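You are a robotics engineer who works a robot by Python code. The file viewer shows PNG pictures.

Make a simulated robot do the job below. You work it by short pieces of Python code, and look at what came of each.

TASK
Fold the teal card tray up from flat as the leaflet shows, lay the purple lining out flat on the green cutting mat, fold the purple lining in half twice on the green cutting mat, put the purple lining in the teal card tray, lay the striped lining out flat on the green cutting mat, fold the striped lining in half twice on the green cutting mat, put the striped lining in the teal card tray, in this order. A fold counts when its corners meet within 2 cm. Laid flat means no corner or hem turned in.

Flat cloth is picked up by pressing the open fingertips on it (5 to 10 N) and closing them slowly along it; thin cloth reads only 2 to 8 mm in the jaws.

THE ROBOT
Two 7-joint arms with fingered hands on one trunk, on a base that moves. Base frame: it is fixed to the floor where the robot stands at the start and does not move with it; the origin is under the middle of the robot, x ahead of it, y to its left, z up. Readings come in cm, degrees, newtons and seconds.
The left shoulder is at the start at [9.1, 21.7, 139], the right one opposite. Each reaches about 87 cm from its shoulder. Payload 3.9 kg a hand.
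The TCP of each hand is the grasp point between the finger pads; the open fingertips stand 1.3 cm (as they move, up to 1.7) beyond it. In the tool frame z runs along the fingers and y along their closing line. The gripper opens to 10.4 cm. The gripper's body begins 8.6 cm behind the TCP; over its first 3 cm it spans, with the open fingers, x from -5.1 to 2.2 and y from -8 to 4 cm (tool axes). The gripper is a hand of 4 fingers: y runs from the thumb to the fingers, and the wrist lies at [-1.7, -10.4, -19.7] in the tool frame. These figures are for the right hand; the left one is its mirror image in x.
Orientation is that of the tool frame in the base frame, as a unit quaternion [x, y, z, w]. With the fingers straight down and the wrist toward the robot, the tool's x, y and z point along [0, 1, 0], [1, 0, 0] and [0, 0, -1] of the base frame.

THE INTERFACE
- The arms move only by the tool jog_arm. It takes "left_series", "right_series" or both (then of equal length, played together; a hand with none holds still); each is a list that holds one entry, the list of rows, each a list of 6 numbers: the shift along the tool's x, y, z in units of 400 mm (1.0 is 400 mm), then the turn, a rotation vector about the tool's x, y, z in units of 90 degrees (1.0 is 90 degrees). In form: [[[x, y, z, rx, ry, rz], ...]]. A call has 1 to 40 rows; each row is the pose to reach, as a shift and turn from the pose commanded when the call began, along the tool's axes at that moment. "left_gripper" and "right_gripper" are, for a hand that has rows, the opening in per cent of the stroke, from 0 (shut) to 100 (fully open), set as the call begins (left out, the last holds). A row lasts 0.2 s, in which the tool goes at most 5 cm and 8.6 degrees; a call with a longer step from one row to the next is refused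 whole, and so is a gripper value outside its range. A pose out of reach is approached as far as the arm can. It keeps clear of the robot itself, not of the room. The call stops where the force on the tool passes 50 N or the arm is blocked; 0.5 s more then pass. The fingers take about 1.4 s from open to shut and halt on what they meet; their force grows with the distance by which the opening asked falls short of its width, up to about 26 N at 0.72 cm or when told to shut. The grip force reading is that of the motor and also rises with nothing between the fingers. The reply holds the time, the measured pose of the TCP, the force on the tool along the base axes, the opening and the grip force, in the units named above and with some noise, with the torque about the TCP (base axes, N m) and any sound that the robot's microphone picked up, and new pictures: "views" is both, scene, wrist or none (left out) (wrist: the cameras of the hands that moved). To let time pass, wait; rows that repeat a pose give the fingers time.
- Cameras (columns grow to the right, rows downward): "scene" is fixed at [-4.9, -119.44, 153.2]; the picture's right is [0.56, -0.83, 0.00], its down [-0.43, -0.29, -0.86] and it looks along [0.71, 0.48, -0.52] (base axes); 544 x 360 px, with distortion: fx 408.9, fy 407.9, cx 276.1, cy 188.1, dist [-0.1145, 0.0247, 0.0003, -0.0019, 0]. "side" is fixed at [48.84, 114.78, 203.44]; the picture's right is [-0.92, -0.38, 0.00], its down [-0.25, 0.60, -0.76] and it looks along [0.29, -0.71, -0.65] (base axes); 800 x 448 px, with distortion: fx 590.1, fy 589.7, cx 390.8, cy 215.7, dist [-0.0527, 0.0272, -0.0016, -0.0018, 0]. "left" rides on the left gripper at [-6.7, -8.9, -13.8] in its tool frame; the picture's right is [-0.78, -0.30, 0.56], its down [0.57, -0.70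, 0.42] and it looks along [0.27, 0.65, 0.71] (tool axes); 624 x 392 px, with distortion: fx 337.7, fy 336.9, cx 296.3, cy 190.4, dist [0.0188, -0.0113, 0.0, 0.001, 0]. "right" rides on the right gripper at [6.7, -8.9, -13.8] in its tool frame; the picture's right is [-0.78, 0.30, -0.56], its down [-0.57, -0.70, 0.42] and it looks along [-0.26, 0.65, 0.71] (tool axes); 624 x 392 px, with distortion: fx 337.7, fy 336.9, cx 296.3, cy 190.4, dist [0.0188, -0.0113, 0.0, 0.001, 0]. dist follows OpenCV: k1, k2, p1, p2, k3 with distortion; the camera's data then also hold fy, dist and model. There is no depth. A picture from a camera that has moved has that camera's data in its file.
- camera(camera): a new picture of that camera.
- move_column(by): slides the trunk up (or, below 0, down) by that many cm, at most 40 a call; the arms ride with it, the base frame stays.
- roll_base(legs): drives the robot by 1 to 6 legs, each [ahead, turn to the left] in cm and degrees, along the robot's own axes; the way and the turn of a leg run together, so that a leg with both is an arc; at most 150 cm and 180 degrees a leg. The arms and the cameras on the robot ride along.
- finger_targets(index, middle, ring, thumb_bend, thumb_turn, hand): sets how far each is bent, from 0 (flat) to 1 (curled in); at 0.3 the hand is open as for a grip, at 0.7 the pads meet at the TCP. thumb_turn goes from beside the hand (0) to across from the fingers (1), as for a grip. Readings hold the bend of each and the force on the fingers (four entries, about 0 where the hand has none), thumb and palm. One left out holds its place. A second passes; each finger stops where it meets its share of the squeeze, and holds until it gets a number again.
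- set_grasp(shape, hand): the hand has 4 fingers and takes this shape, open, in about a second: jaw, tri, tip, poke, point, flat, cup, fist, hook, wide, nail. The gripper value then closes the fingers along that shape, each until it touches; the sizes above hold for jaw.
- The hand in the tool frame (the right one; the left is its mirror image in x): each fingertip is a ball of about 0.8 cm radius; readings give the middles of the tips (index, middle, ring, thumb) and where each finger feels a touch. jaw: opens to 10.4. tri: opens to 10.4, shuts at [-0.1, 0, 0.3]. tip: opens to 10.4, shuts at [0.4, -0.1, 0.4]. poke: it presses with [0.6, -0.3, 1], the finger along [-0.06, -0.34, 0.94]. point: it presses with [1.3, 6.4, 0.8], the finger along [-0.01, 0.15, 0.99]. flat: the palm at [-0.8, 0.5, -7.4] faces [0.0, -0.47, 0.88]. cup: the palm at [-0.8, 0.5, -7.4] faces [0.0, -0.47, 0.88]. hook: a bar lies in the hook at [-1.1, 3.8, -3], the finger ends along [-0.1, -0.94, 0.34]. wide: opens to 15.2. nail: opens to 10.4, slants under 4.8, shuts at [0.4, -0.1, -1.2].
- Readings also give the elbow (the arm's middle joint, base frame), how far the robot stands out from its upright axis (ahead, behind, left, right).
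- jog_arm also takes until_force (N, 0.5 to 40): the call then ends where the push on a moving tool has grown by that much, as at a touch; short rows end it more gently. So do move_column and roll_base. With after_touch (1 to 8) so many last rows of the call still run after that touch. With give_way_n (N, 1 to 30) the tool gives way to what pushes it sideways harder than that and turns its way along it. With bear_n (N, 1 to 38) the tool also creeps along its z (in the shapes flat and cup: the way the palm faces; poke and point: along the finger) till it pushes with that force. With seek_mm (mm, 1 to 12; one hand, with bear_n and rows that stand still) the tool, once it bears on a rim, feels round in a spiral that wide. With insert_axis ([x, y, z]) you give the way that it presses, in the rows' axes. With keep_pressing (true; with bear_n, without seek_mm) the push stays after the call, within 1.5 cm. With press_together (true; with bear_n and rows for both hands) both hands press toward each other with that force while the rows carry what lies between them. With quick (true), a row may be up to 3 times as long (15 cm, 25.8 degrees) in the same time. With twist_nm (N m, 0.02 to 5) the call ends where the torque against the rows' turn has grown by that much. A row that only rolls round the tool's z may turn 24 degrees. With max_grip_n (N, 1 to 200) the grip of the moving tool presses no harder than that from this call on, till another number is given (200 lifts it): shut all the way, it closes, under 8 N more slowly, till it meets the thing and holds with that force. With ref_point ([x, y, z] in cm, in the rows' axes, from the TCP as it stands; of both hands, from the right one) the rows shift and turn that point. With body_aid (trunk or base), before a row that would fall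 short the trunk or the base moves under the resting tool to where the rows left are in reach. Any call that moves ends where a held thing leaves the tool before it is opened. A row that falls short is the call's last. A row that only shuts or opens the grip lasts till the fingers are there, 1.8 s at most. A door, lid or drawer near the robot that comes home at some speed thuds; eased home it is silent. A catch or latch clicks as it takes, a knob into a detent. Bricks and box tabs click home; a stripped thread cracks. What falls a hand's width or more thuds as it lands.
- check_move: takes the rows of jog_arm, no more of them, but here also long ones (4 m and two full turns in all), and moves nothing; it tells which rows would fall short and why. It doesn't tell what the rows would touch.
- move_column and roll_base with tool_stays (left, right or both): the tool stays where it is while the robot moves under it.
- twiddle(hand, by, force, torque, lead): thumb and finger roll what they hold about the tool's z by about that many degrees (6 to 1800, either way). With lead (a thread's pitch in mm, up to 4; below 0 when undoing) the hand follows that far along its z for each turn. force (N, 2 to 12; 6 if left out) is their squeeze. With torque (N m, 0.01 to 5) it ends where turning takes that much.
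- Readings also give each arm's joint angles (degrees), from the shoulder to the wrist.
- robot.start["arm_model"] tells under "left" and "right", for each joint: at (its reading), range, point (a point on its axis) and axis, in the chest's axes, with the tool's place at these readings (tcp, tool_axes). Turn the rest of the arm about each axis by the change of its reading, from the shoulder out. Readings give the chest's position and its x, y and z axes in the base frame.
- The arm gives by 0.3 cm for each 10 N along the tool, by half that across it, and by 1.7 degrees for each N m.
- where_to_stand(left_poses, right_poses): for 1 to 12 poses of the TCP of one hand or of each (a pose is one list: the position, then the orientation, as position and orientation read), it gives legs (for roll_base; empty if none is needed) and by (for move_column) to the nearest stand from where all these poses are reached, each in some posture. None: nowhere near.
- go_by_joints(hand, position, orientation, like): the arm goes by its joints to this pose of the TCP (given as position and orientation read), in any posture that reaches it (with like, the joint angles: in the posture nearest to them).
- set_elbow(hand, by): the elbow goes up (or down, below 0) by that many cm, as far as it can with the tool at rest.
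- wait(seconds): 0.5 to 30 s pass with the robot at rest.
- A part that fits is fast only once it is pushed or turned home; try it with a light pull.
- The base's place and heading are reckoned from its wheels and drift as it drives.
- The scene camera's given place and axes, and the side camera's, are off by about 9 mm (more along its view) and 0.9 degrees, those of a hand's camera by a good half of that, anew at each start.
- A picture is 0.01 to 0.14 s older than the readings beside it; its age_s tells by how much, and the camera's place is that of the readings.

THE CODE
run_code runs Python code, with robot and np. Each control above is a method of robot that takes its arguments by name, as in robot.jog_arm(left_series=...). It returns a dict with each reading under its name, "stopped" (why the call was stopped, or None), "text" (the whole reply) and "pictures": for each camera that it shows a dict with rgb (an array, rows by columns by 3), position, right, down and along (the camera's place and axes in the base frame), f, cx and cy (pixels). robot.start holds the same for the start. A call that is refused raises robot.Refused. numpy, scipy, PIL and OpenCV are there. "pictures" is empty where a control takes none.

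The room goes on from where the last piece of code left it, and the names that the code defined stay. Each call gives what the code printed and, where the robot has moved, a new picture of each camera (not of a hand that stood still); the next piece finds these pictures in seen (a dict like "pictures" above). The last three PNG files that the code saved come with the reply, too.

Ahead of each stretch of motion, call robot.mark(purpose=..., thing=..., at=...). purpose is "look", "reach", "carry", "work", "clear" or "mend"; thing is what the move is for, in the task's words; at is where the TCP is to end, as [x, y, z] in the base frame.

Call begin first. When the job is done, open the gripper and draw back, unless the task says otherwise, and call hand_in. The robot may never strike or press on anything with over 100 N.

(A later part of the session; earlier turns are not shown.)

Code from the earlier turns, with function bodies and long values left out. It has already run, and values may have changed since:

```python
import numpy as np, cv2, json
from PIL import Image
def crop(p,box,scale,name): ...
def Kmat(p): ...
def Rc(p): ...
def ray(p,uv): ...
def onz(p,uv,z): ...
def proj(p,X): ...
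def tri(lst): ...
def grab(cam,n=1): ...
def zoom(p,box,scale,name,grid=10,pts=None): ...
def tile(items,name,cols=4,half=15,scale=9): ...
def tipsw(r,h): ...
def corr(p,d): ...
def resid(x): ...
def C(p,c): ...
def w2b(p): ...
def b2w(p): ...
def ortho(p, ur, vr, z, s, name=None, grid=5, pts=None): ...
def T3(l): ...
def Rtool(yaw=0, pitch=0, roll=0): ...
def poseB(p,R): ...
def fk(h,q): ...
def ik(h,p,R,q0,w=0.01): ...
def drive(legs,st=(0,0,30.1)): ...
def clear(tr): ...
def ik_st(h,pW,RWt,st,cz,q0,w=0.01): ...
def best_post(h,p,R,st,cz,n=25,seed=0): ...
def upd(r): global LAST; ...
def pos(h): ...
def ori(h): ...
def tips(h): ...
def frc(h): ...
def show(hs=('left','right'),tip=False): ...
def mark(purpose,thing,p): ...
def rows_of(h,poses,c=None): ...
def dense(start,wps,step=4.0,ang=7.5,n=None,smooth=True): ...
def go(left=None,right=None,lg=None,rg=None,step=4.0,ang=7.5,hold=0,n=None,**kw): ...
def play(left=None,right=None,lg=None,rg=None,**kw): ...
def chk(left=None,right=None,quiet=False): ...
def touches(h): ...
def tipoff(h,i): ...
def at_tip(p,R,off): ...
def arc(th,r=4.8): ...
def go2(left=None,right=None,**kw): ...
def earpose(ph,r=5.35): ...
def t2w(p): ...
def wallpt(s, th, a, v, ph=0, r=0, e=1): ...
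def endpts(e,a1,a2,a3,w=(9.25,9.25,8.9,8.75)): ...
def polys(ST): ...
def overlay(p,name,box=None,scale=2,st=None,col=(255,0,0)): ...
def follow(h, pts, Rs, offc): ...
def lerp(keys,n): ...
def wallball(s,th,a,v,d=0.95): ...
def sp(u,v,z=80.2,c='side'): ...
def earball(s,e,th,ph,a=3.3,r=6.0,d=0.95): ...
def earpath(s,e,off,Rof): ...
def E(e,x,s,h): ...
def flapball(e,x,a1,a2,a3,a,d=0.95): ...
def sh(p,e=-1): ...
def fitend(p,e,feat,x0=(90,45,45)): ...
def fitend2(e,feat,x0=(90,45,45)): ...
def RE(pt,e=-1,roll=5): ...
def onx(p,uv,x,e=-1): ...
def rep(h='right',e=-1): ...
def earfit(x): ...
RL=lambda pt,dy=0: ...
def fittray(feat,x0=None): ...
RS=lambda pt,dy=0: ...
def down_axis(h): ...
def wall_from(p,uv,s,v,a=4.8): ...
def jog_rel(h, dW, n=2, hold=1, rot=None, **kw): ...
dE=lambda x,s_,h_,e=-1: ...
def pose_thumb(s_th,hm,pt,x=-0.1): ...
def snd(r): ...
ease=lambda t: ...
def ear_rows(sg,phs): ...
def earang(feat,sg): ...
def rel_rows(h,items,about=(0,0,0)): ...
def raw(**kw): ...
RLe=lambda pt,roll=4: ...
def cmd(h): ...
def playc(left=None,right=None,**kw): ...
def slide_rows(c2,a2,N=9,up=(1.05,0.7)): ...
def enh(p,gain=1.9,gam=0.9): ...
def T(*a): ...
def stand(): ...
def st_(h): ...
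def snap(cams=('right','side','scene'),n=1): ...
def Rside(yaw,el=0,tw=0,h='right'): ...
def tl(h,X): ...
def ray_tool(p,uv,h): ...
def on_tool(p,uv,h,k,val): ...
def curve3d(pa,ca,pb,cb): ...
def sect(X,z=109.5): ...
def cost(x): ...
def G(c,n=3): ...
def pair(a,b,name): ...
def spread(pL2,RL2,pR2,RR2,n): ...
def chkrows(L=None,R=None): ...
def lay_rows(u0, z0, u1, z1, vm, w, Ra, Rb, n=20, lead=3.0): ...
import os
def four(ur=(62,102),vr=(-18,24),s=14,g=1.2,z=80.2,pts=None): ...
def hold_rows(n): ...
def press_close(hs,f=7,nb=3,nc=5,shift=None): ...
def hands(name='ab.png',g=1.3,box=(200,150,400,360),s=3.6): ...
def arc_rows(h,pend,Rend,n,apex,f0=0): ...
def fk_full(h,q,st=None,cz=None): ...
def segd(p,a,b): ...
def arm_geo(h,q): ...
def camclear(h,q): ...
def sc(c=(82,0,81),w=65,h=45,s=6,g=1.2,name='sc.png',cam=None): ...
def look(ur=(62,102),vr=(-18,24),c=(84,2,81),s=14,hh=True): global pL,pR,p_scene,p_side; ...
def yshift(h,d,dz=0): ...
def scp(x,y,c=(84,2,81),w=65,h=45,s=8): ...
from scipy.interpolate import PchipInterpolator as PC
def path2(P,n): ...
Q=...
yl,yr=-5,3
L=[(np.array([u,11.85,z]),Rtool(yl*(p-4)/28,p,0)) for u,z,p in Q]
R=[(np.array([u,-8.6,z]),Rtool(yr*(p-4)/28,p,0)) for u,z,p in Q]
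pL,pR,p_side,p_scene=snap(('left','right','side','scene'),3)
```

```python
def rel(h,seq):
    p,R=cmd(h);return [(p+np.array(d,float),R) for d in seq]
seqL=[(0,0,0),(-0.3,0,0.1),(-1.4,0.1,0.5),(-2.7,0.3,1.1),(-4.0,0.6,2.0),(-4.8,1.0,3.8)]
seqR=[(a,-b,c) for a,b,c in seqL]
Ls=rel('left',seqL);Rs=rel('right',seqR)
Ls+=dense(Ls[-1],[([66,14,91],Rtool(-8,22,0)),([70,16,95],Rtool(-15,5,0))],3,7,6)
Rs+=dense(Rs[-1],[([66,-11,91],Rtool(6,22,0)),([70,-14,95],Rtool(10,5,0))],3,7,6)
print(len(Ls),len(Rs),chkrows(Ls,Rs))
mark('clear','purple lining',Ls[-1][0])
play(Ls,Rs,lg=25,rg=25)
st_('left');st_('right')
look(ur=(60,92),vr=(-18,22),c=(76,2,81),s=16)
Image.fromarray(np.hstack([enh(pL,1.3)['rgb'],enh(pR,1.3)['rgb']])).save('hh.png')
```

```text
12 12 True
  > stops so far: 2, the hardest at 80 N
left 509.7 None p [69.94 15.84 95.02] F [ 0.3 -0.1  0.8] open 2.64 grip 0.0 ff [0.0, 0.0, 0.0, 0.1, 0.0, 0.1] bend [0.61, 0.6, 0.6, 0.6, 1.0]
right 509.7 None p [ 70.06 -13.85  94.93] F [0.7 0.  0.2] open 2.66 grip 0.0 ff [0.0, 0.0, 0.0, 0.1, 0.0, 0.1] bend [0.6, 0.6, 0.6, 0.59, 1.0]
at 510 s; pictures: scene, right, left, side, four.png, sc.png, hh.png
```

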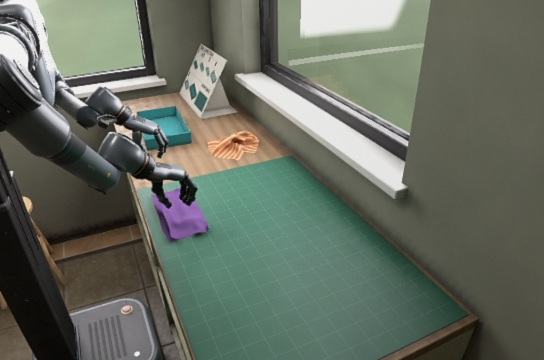

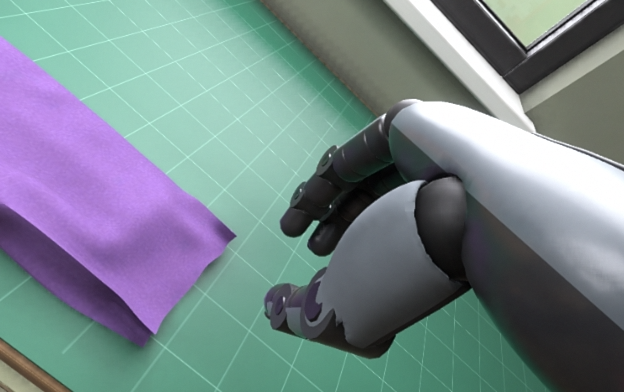

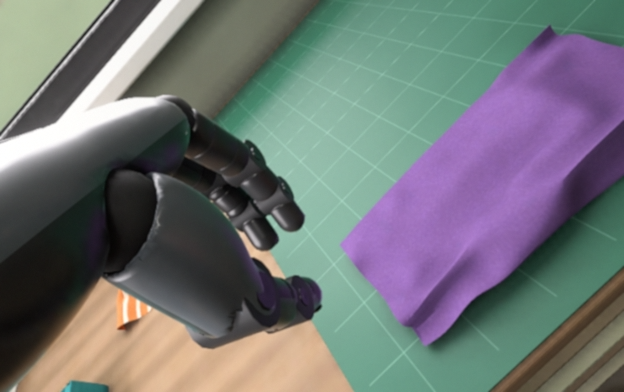

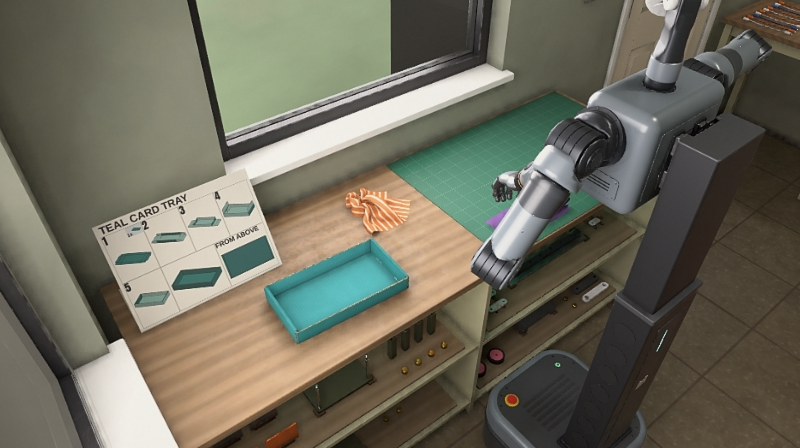

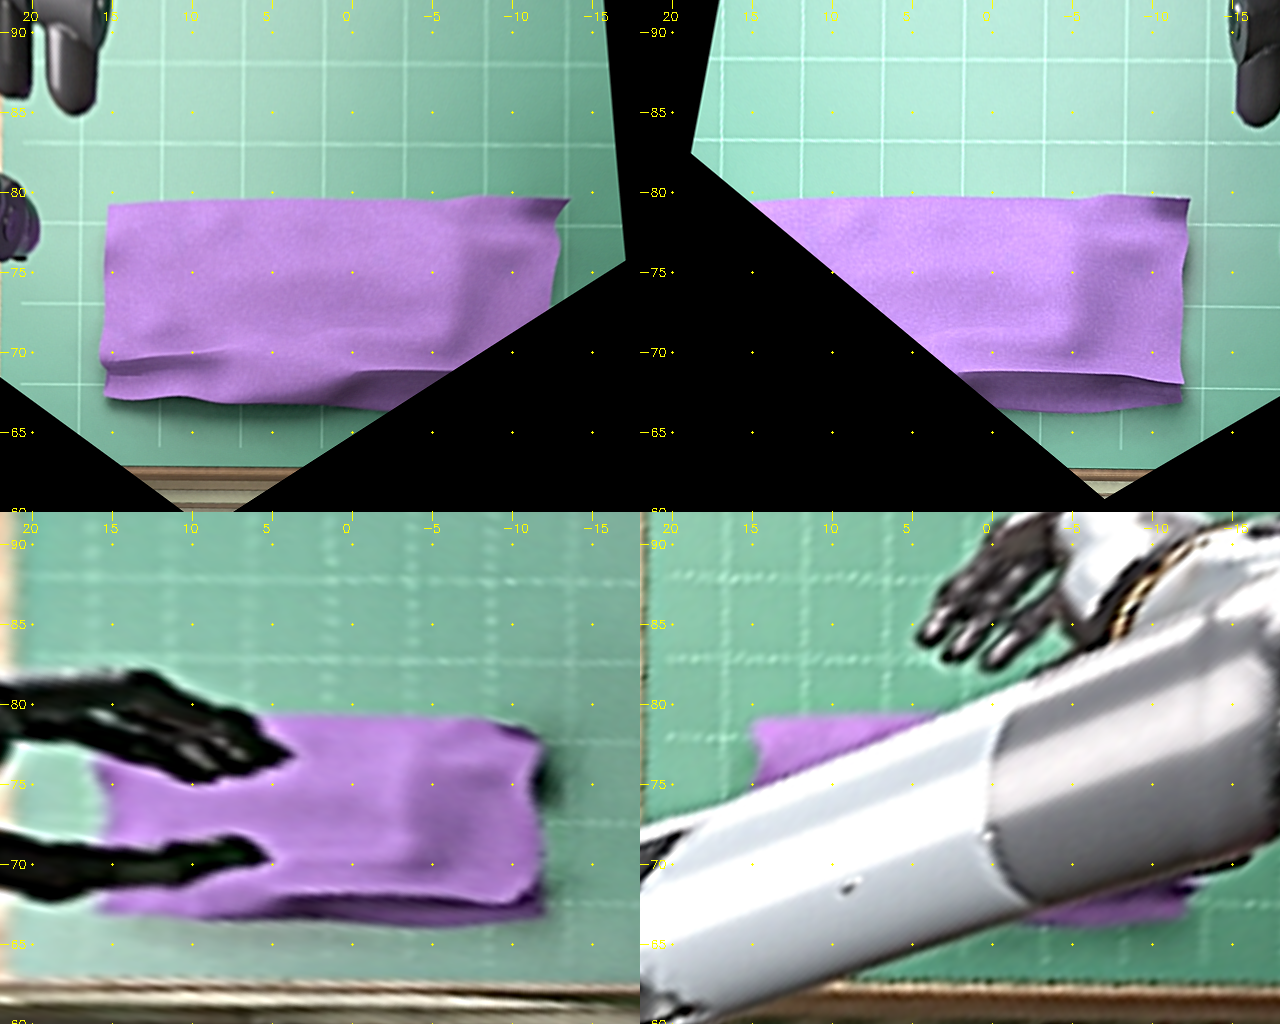

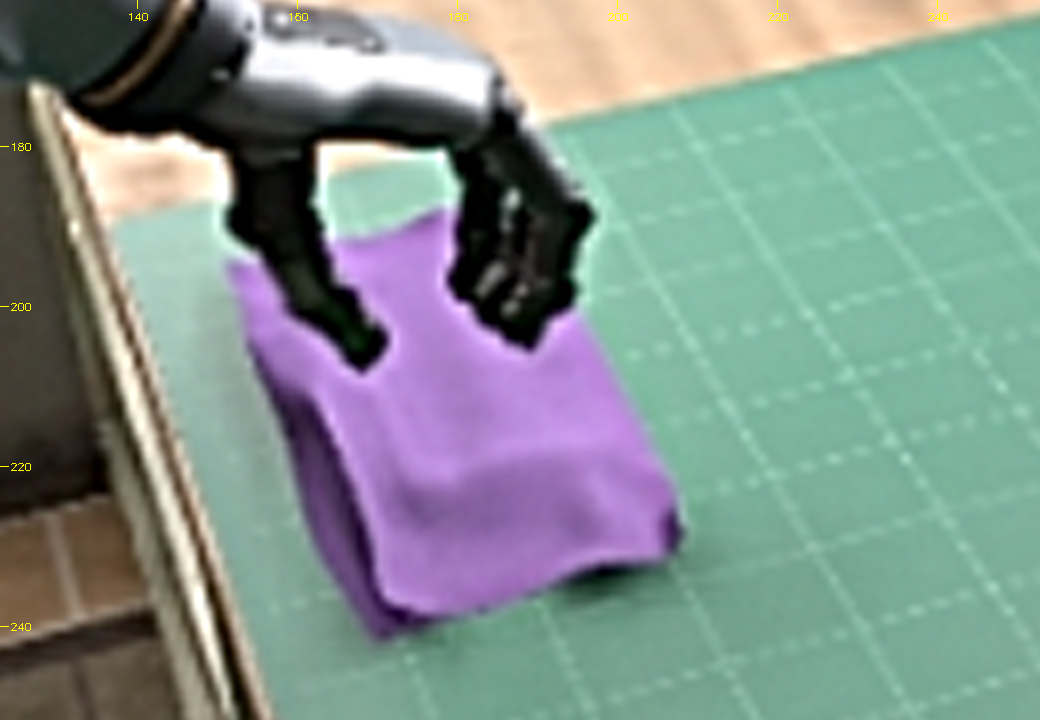

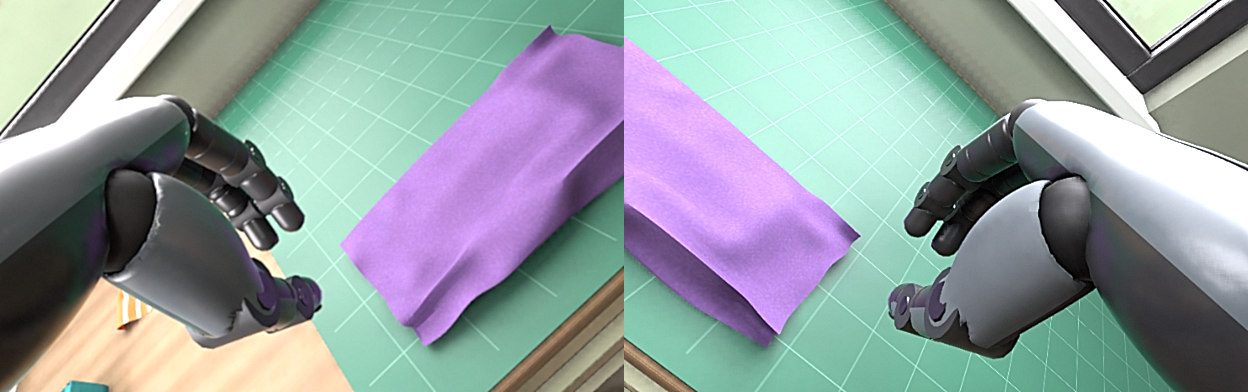

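```python
vm=1.65
def fold2_rows(rl,rr,uN=69.3,uF=77.0,pr=3):
    RL=Rtool(-90,1,rl);RR=Rtool(90,pr,rr)
    L=dense(cmd('left'),[([uF+1,vm+5,90.5],Rtool(-75,2,rl)),([uF,vm,85.5],RL),([uF,vm,82.3],RL)],3,7.5,16)
    R=dense(cmd('right'),[([uN-1,vm-5,90.5],Rtool(75,pr,rr)),([uN,vm,85.5],RR),([uN,vm,82.3],RR)],3,7.5,16)
    return L,R
for rl,rr in((0,-20),(0,-12),(-4,-10),(0,0)):
    L,R=fold2_rows(rl,rr);n=max(len(L),len(R));L+=[L[-1]]*(n-len(L));R+=[R[-1]]*(n-len(R))
    print(rl,rr,len(L),chkrows(L,R), np.round(L[-1][1].apply([0,0,1]),2),np.round(R[-1][1].apply([0,0,1]),2))
```

```text
0 -20 16 True [ 0.   -0.02 -1.  ] [ 0.34  0.05 -0.94]
0 -12 16 True [ 0.   -0.02 -1.  ] [ 0.21  0.05 -0.98]
-4 -10 16 True [-0.07 -0.02 -1.  ] [ 0.17  0.05 -0.98]
0 0 16 True [ 0.   -0.02 -1.  ] [ 0.    0.05 -1.  ]
at 510 s; pictures: scene, side
```

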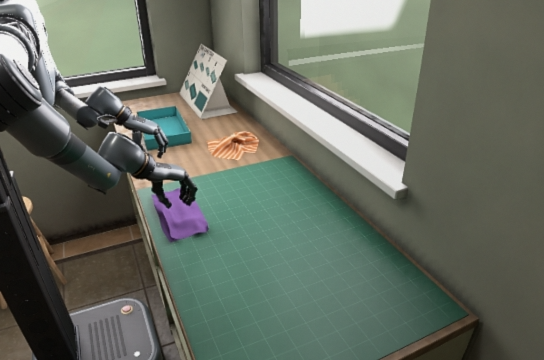

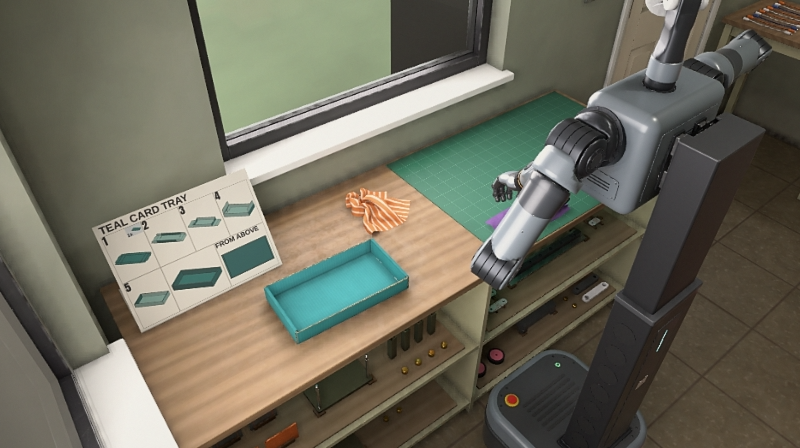

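```python
for uN in (71,73,75,77):
    L,R=fold2_rows(0,0,uN=uN);n=max(len(L),len(R));L+=[L[-1]]*(n-len(L));R+=[R[-1]]*(n-len(R))
    print(uN,chkrows(L,R))
```

```text
71 True
73 True
75 True
77 True
at 510 s; pictures: scene, side
```

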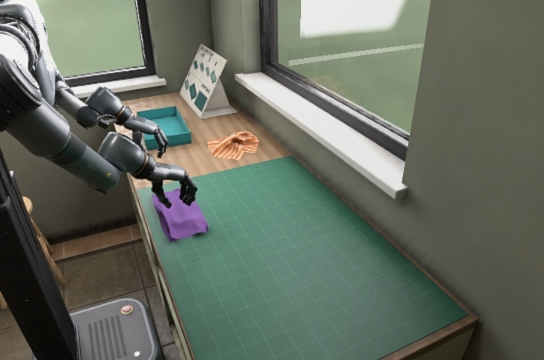

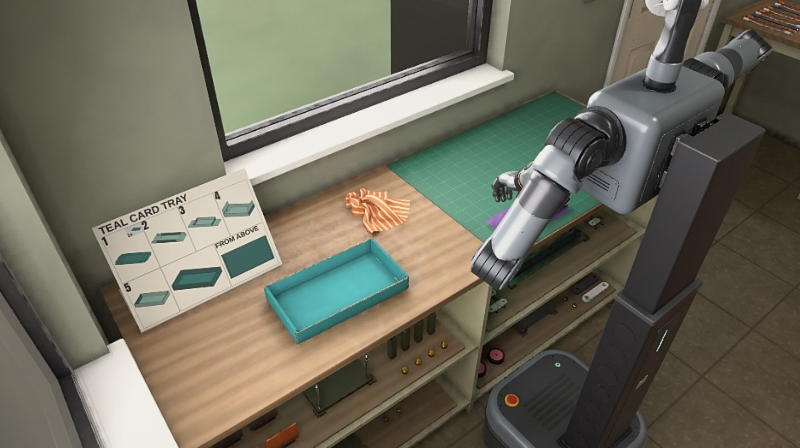

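```python
uN,uF,vm=69.0,77.0,1.6
RLf=Rtool(-90,1,0);RRf=Rtool(90,3.5,-16)
L=dense(cmd('left'),[([uF+1,vm+6,91],Rtool(-72,2,0)),([uF+0.2,vm,86.5],RLf)],3,7.5,13)
R=dense(cmd('right'),[([uN-1,vm-6,91],Rtool(70,3.5,-12)),([uN-0.3,vm,86.5],RRf)],3,7.5,13)
print(len(L),len(R))
mark('reach','purple lining',[uF,vm,82])
play(L,R,lg=55,rg=55)
st_('left');st_('right')
pL,pR,p_side,p_scene=snap(('left','right','side','scene'),3)
four((60,92),(-18,22),16)
sc((74,2,88),w=65,h=55,s=7)
Image.fromarray(np.hstack([enh(pL,1.3)['rgb'],enh(pR,1.3)['rgb']])).save('hh.png')
```

```text
13 13
  > stops so far: 2, the hardest at 80 N
left 512.9 None p [77.3   1.81 86.18] F [-0.3 -0.3 -1. ] open 5.52 grip 0.0 ff [0.1, 0.0, 0.0, 0.0, 0.0, 0.0] bend [0.48, 0.48, 0.48, 0.49, 1.0]
right 512.9 None p [68.64  1.44 86.5 ] F [-0.1 -0.2  0.5] open 5.64 grip 0.1 ff [0.1, 0.0, 0.0, 0.1, 0.0, 0.0] bend [0.48, 0.48, 0.48, 0.49, 1.0]
at 513 s; pictures: scene, right, left, side, four.png, sc.png, hh.png
```

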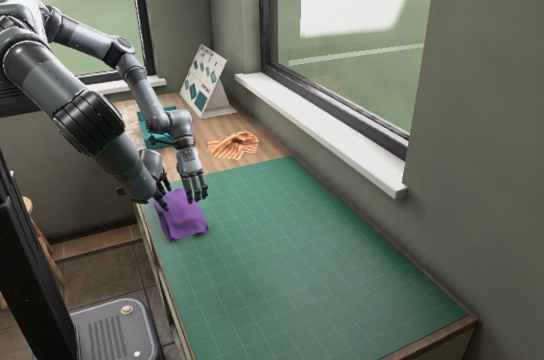

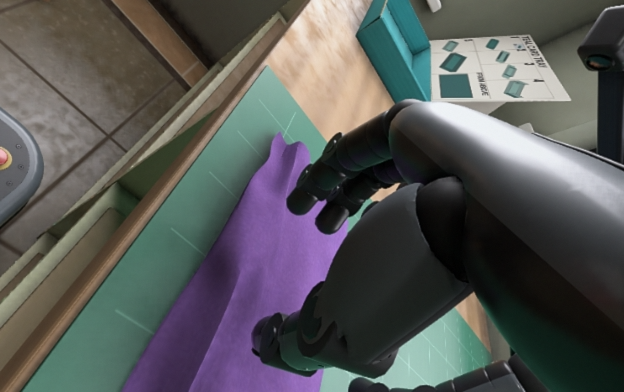

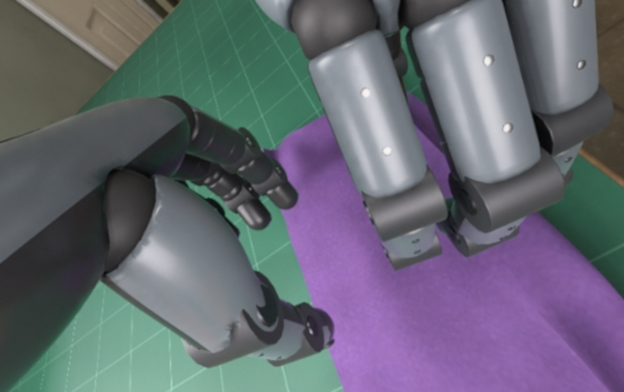

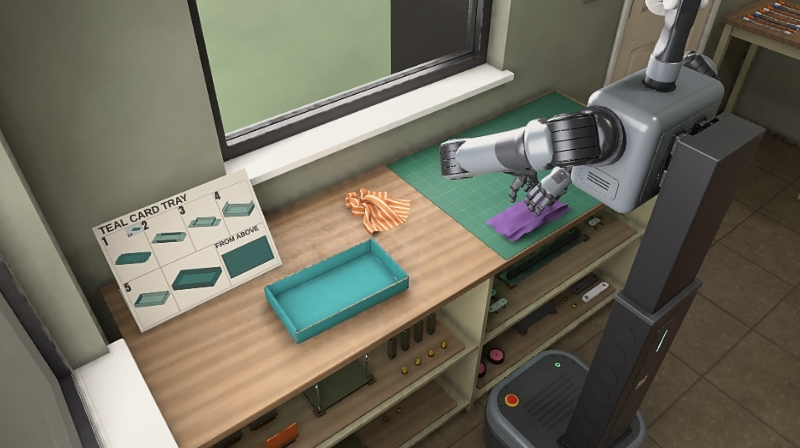

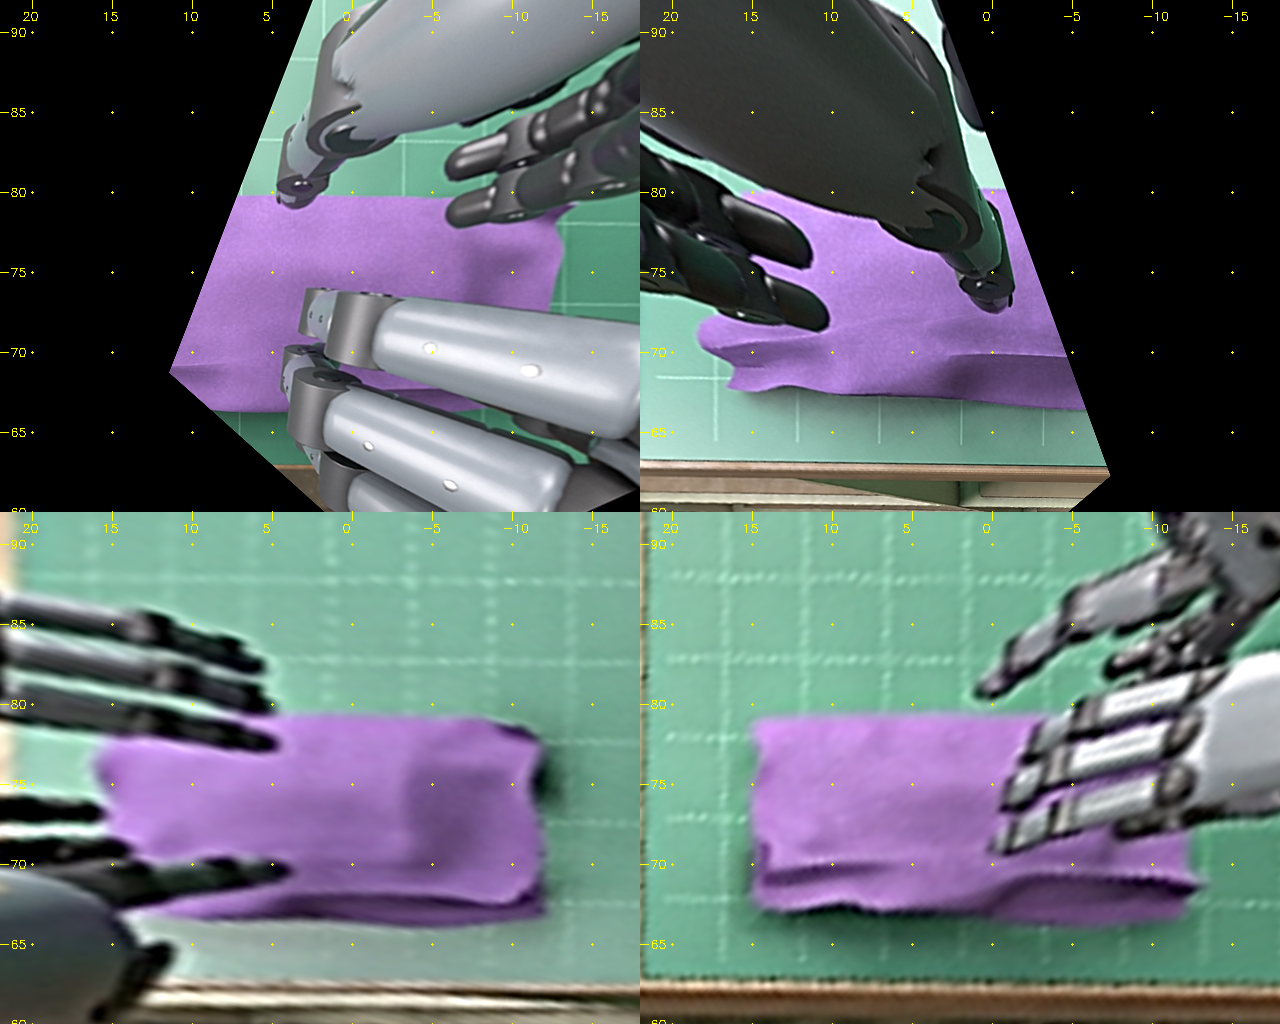

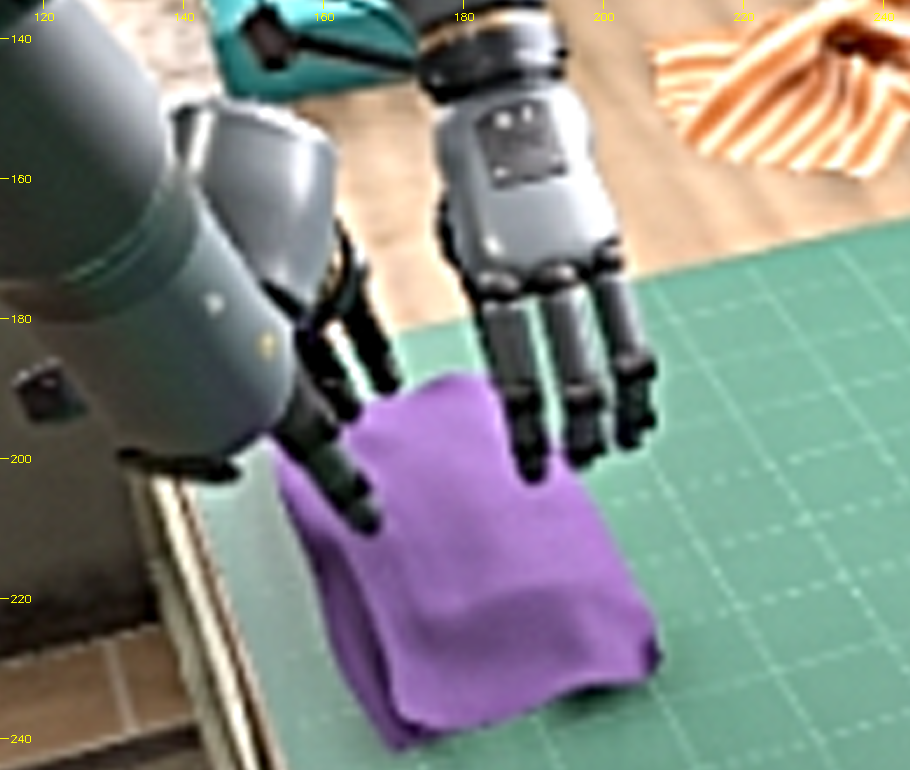

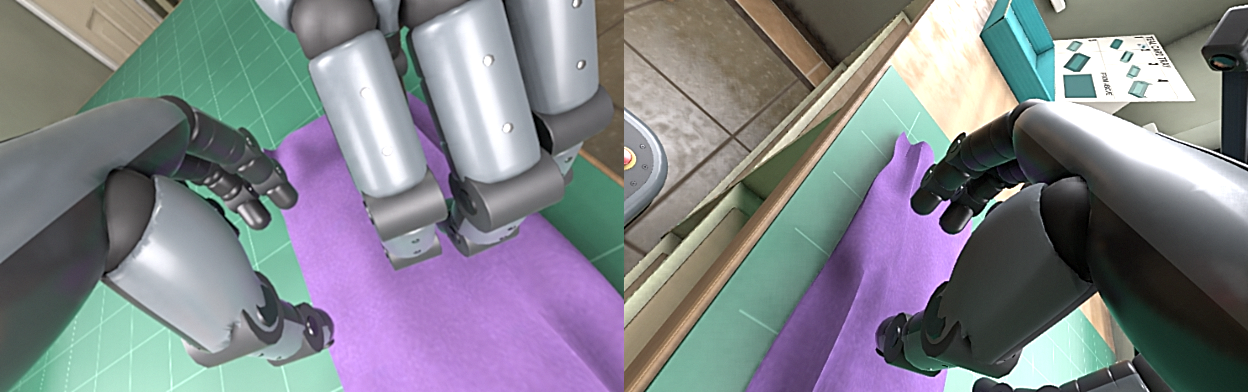

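```python
go2(left=[([77.0,vm,82.5],RLf)],right=[([69.6,vm,84.2],RRf),([69.1,vm,82.7],RRf)],step=1.5,n=3)
st_('left');st_('right')
mark('work','purple lining',[77,vm,81.8])
press_close(['left','right'],8,4,6)
pL,pR,p_side,p_scene=snap(('left','right','side','scene'),3)
four((60,92),(-18,22),16)
sc((74,2,84),w=55,h=45,s=8)
Image.fromarray(np.hstack([enh(pL,1.3)['rgb'],enh(pR,1.3)['rgb']])).save('hh.png')
```

```text
> stops so far: 2, the hardest at 80 N
left 514.0 None p [76.9   1.56 82.67] F [-0.6 -1.   0.9] open 5.52 grip 0.0 ff [0.0, 0.0, 0.0, 0.1, 0.0, 0.0] bend [0.48, 0.48, 0.48, 0.49, 1.0]
right 514.0 None p [69.01  1.55 82.72] F [ 0.  -0.2  0.7] open 5.64 grip 0.1 ff [0.1, 0.0, 0.0, 0.0, 0.0, 0.1] bend [0.48, 0.48, 0.48, 0.49, 1.0]
  > stops so far: 2, the hardest at 80 N
left 515.5 None p [76.85  1.36 81.59] F [-0.7  0.5  6.5] open 5.62 grip 0.2 ff [0.0, 0.0, 0.0, 0.0, 0.1, 0.0] bend [0.48, 0.48, 0.48, 0.48, 1.0]
right 515.5 None p [69.28  1.59 81.9 ] F [-0.3  0.4  2.5] open 5.67 grip 0.0 ff [0.1, 0.0, 0.0, 0.0, 1.3, 0.0] bend [0.48, 0.48, 0.48, 0.49, 1.0]
  > stops so far: 2, the hardest at 80 N
left 517.6 None p [77.03  1.47 81.85] F [-0.5  1.5  8.6] open 0.46 grip 0.1 ff [0.0, 0.1, 0.1, 0.0, 0.0, 0.0] bend [0.7, 0.71, 0.7, 0.62, 1.0]
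right 517.6 None p [69.23  1.99 81.86] F [-1.1  2.8  8.9] open 0.59 grip 0.1 ff [6.6, 0.0, 0.0, 0.1, 0.0, 0.1] bend [0.66, 0.7, 0.71, 0.65, 1.0]
at 519 s; pictures: scene, right, left, side, four.png, sc.png, hh.png
```

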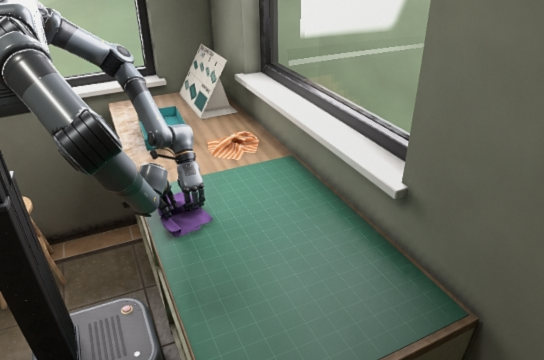

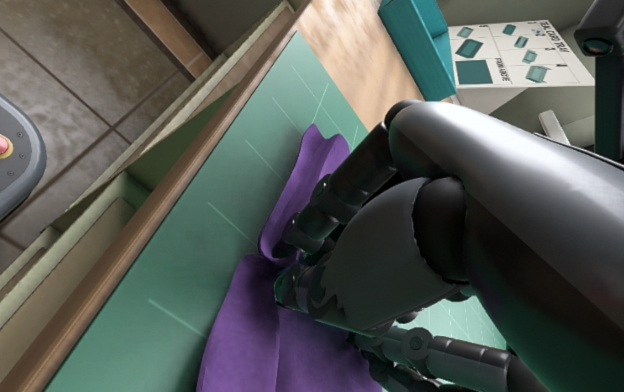

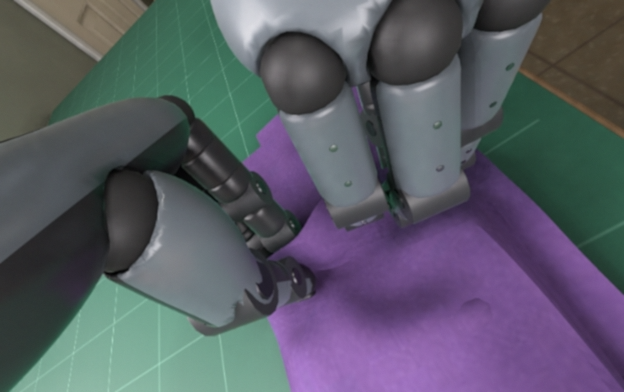

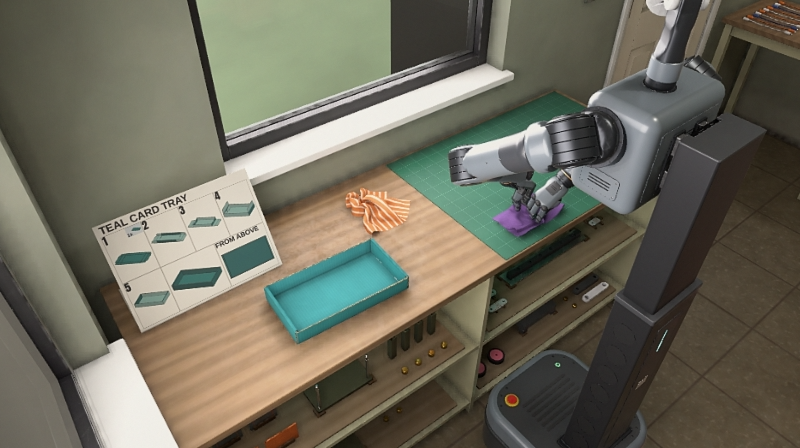

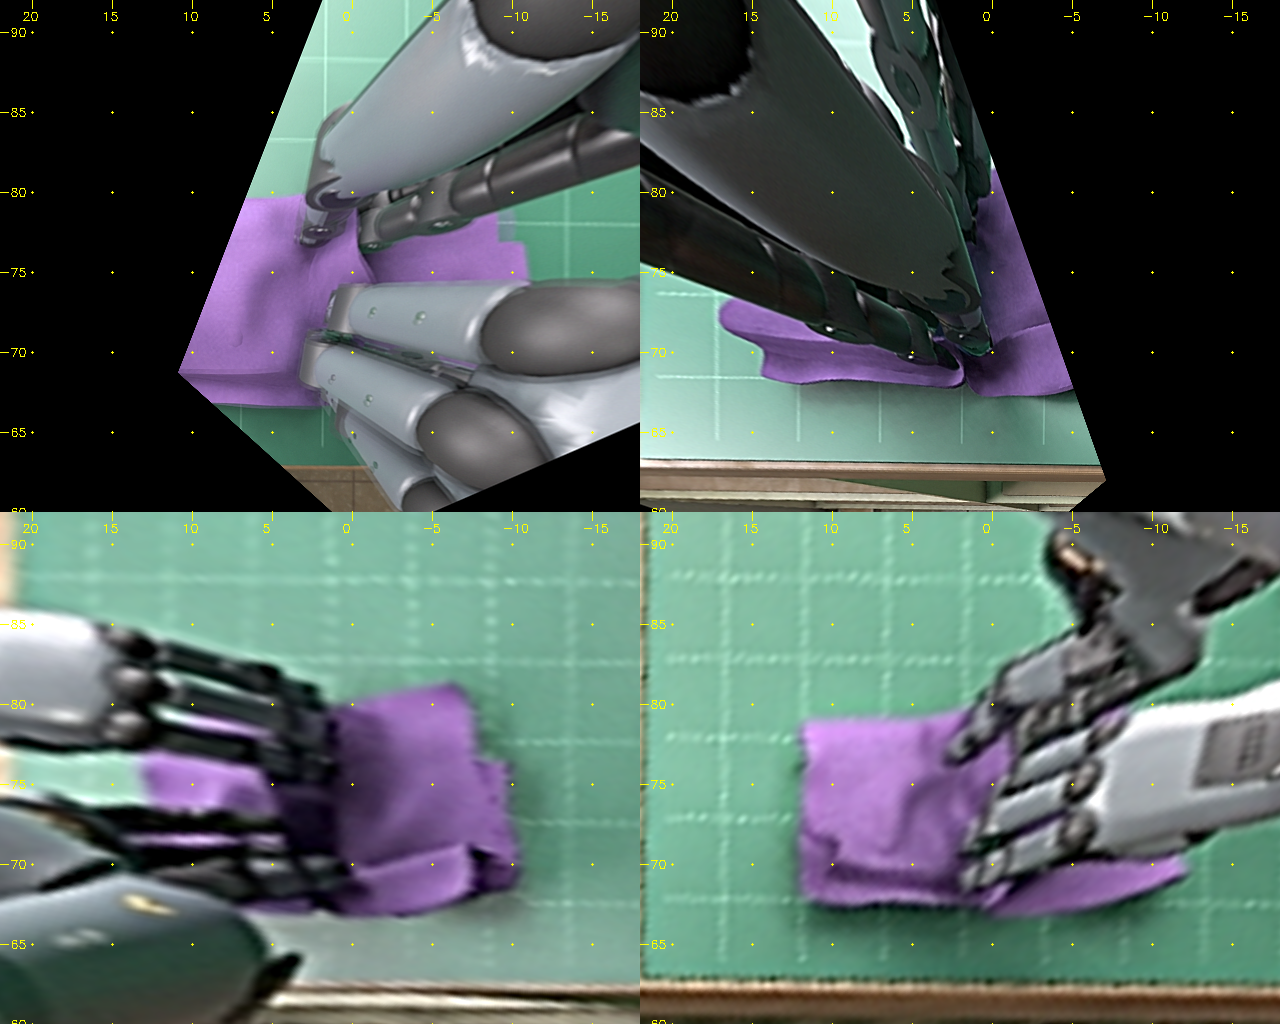

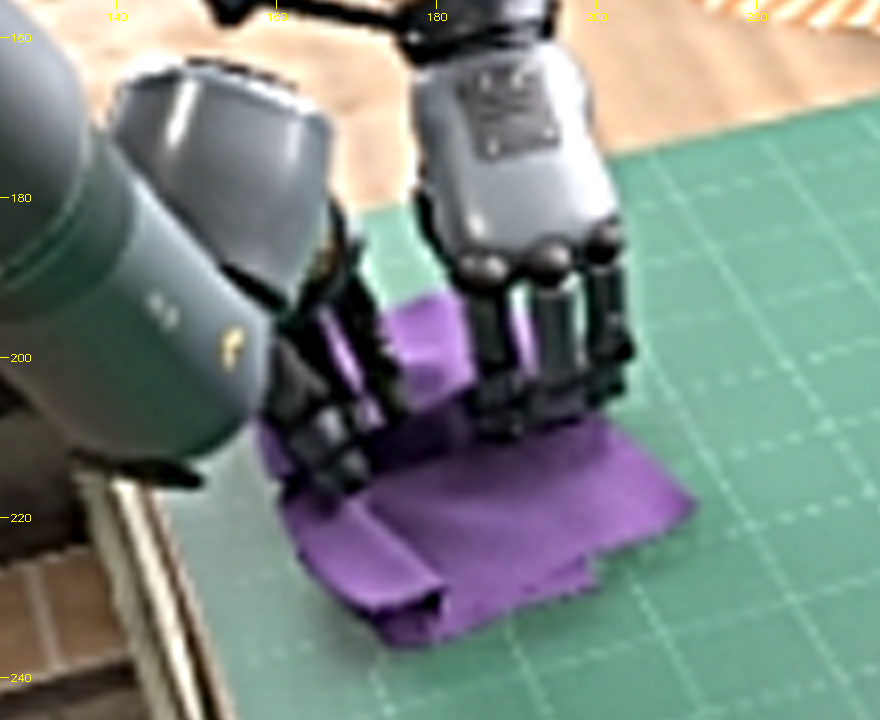

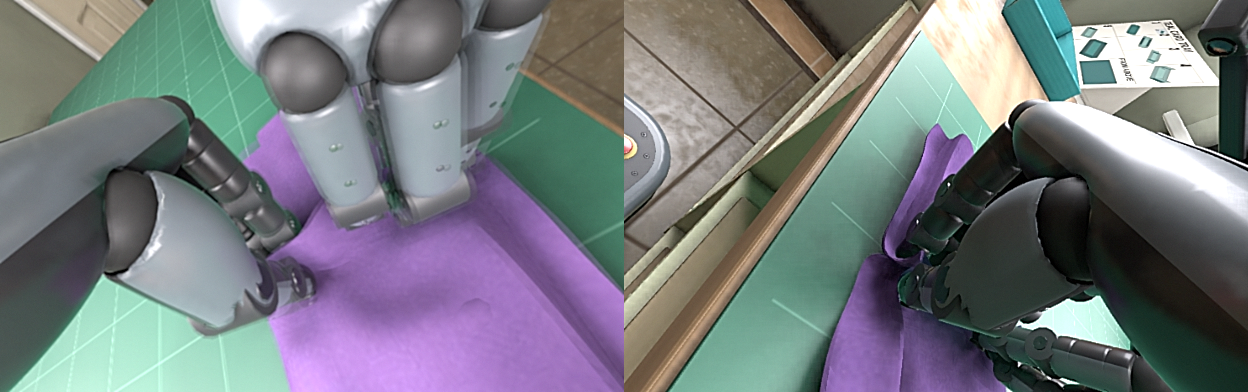

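```python
p_side=G('side',8);p_scene=G('scene',8)
c=np.ravel(proj(p_side,w2b([73,9,81])))
zoom(enh(p_side,1.3),(c[0]-32,c[1]-26,c[0]+32,c[1]+26),14,'a1.png',10)
c=np.ravel(proj(p_scene,w2b([74,-6,81])))
zoom(enh(p_scene,1.3),(c[0]-32,c[1]-26,c[0]+32,c[1]+26),14,'a2.png',10)
pair('a1.png','a2.png','ab.png');os.remove('a1.png');os.remove('a2.png')
st_('left');st_('right')
```

```text
left 517.6 None p [77.03  1.47 81.85] F [-0.5  1.5  8.6] open 0.46 grip 0.1 ff [0.0, 0.1, 0.1, 0.0, 0.0, 0.0] bend [0.7, 0.71, 0.7, 0.62, 1.0]
right 517.6 None p [69.23  1.99 81.86] F [-1.1  2.8  8.9] open 0.59 grip 0.1 ff [6.6, 0.0, 0.0, 0.1, 0.0, 0.1] bend [0.66, 0.7, 0.71, 0.65, 1.0]
at 519 s; pictures: ab.png
```

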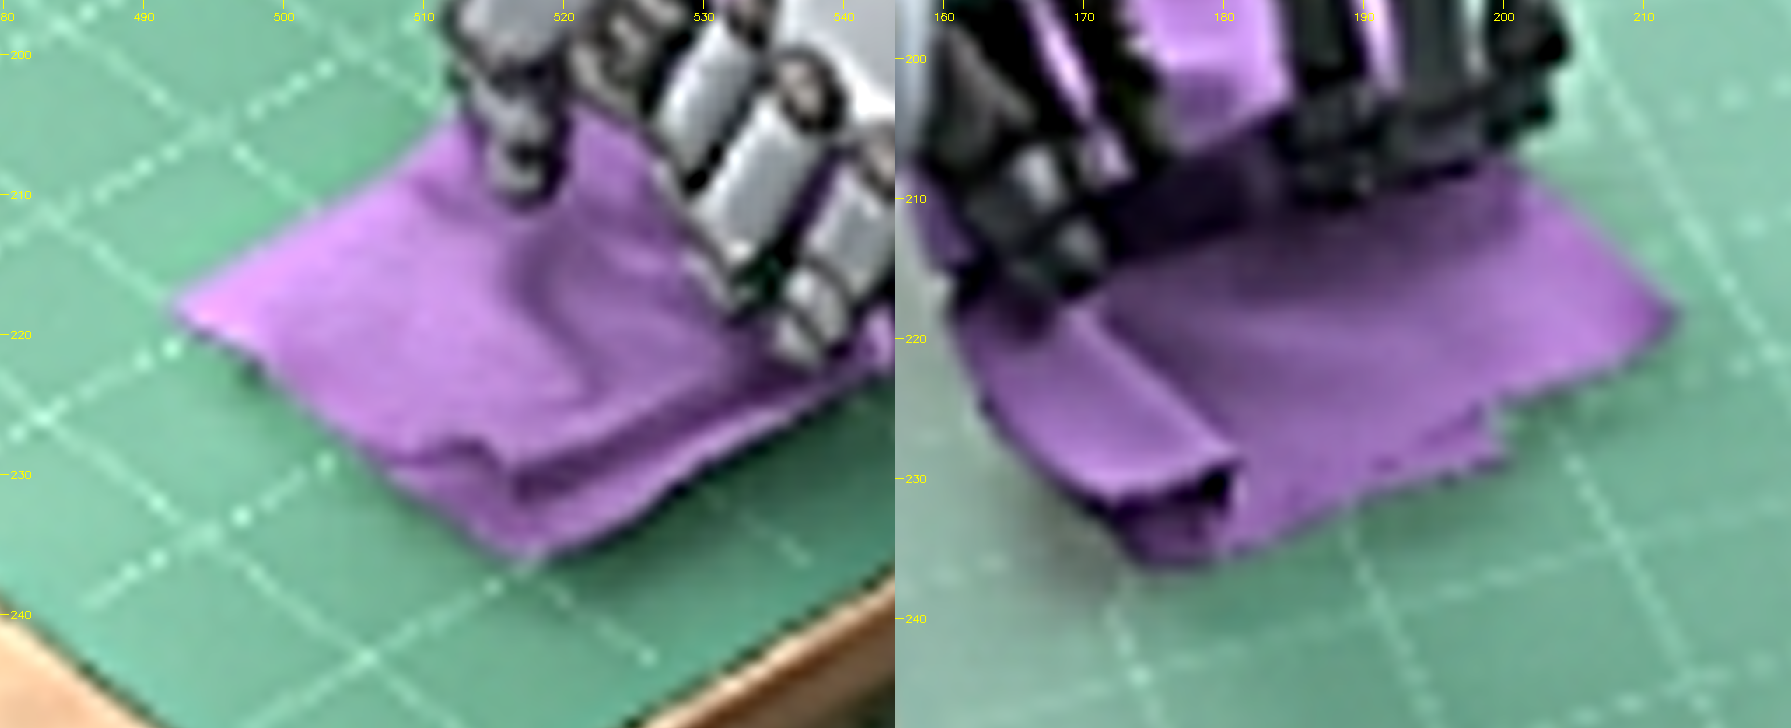

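```python
mark('mend','purple lining',[77,1.5,81.8])
raw(left_series=hold_rows(6),right_series=hold_rows(6),left_gripper=60.,right_gripper=60.,bear_n=5)
st_('left');st_('right')
pl,Rl=cmd('left');pr_,Rr=cmd('right')
go(left=[(pl+[0,0,1.5],Rl),(pl+[0.3,0.5,5.5],Rl)],right=[(pr_+[0,0,1.5],Rr),(pr_+[-0.5,-0.5,5.5],Rr)],step=2)
pL,pR,p_side,p_scene=snap(('left','right','side','scene'),3)
four((60,92),(-18,22),16)
sc((74,2,84),w=55,h=45,s=8)
Image.fromarray(np.hstack([enh(pL,1.3)['rgb'],enh(pR,1.3)['rgb']])).save('hh.png')
```

```text
> stops so far: 2, the hardest at 80 N
left 521.2 None p [77.09  1.31 81.6 ] F [-0.3 -1.3  3.8] open 6.28 grip 0.1 ff [0.0, 0.0, 0.0, 0.0, 0.0, 0.0] bend [0.46, 0.46, 0.46, 0.46, 0.99]
right 521.2 None p [69.36  1.66 81.73] F [-0.6  1.   4.6] open 3.3 grip 0.8 ff [0.0, 0.1, 0.0, 0.1, 3.5, 0.0] bend [0.58, 0.58, 0.62, 0.57, 1.0]
  > stops so far: 2, the hardest at 80 N
at 523 s; pictures: scene, right, left, side, four.png, sc.png, hh.png
```

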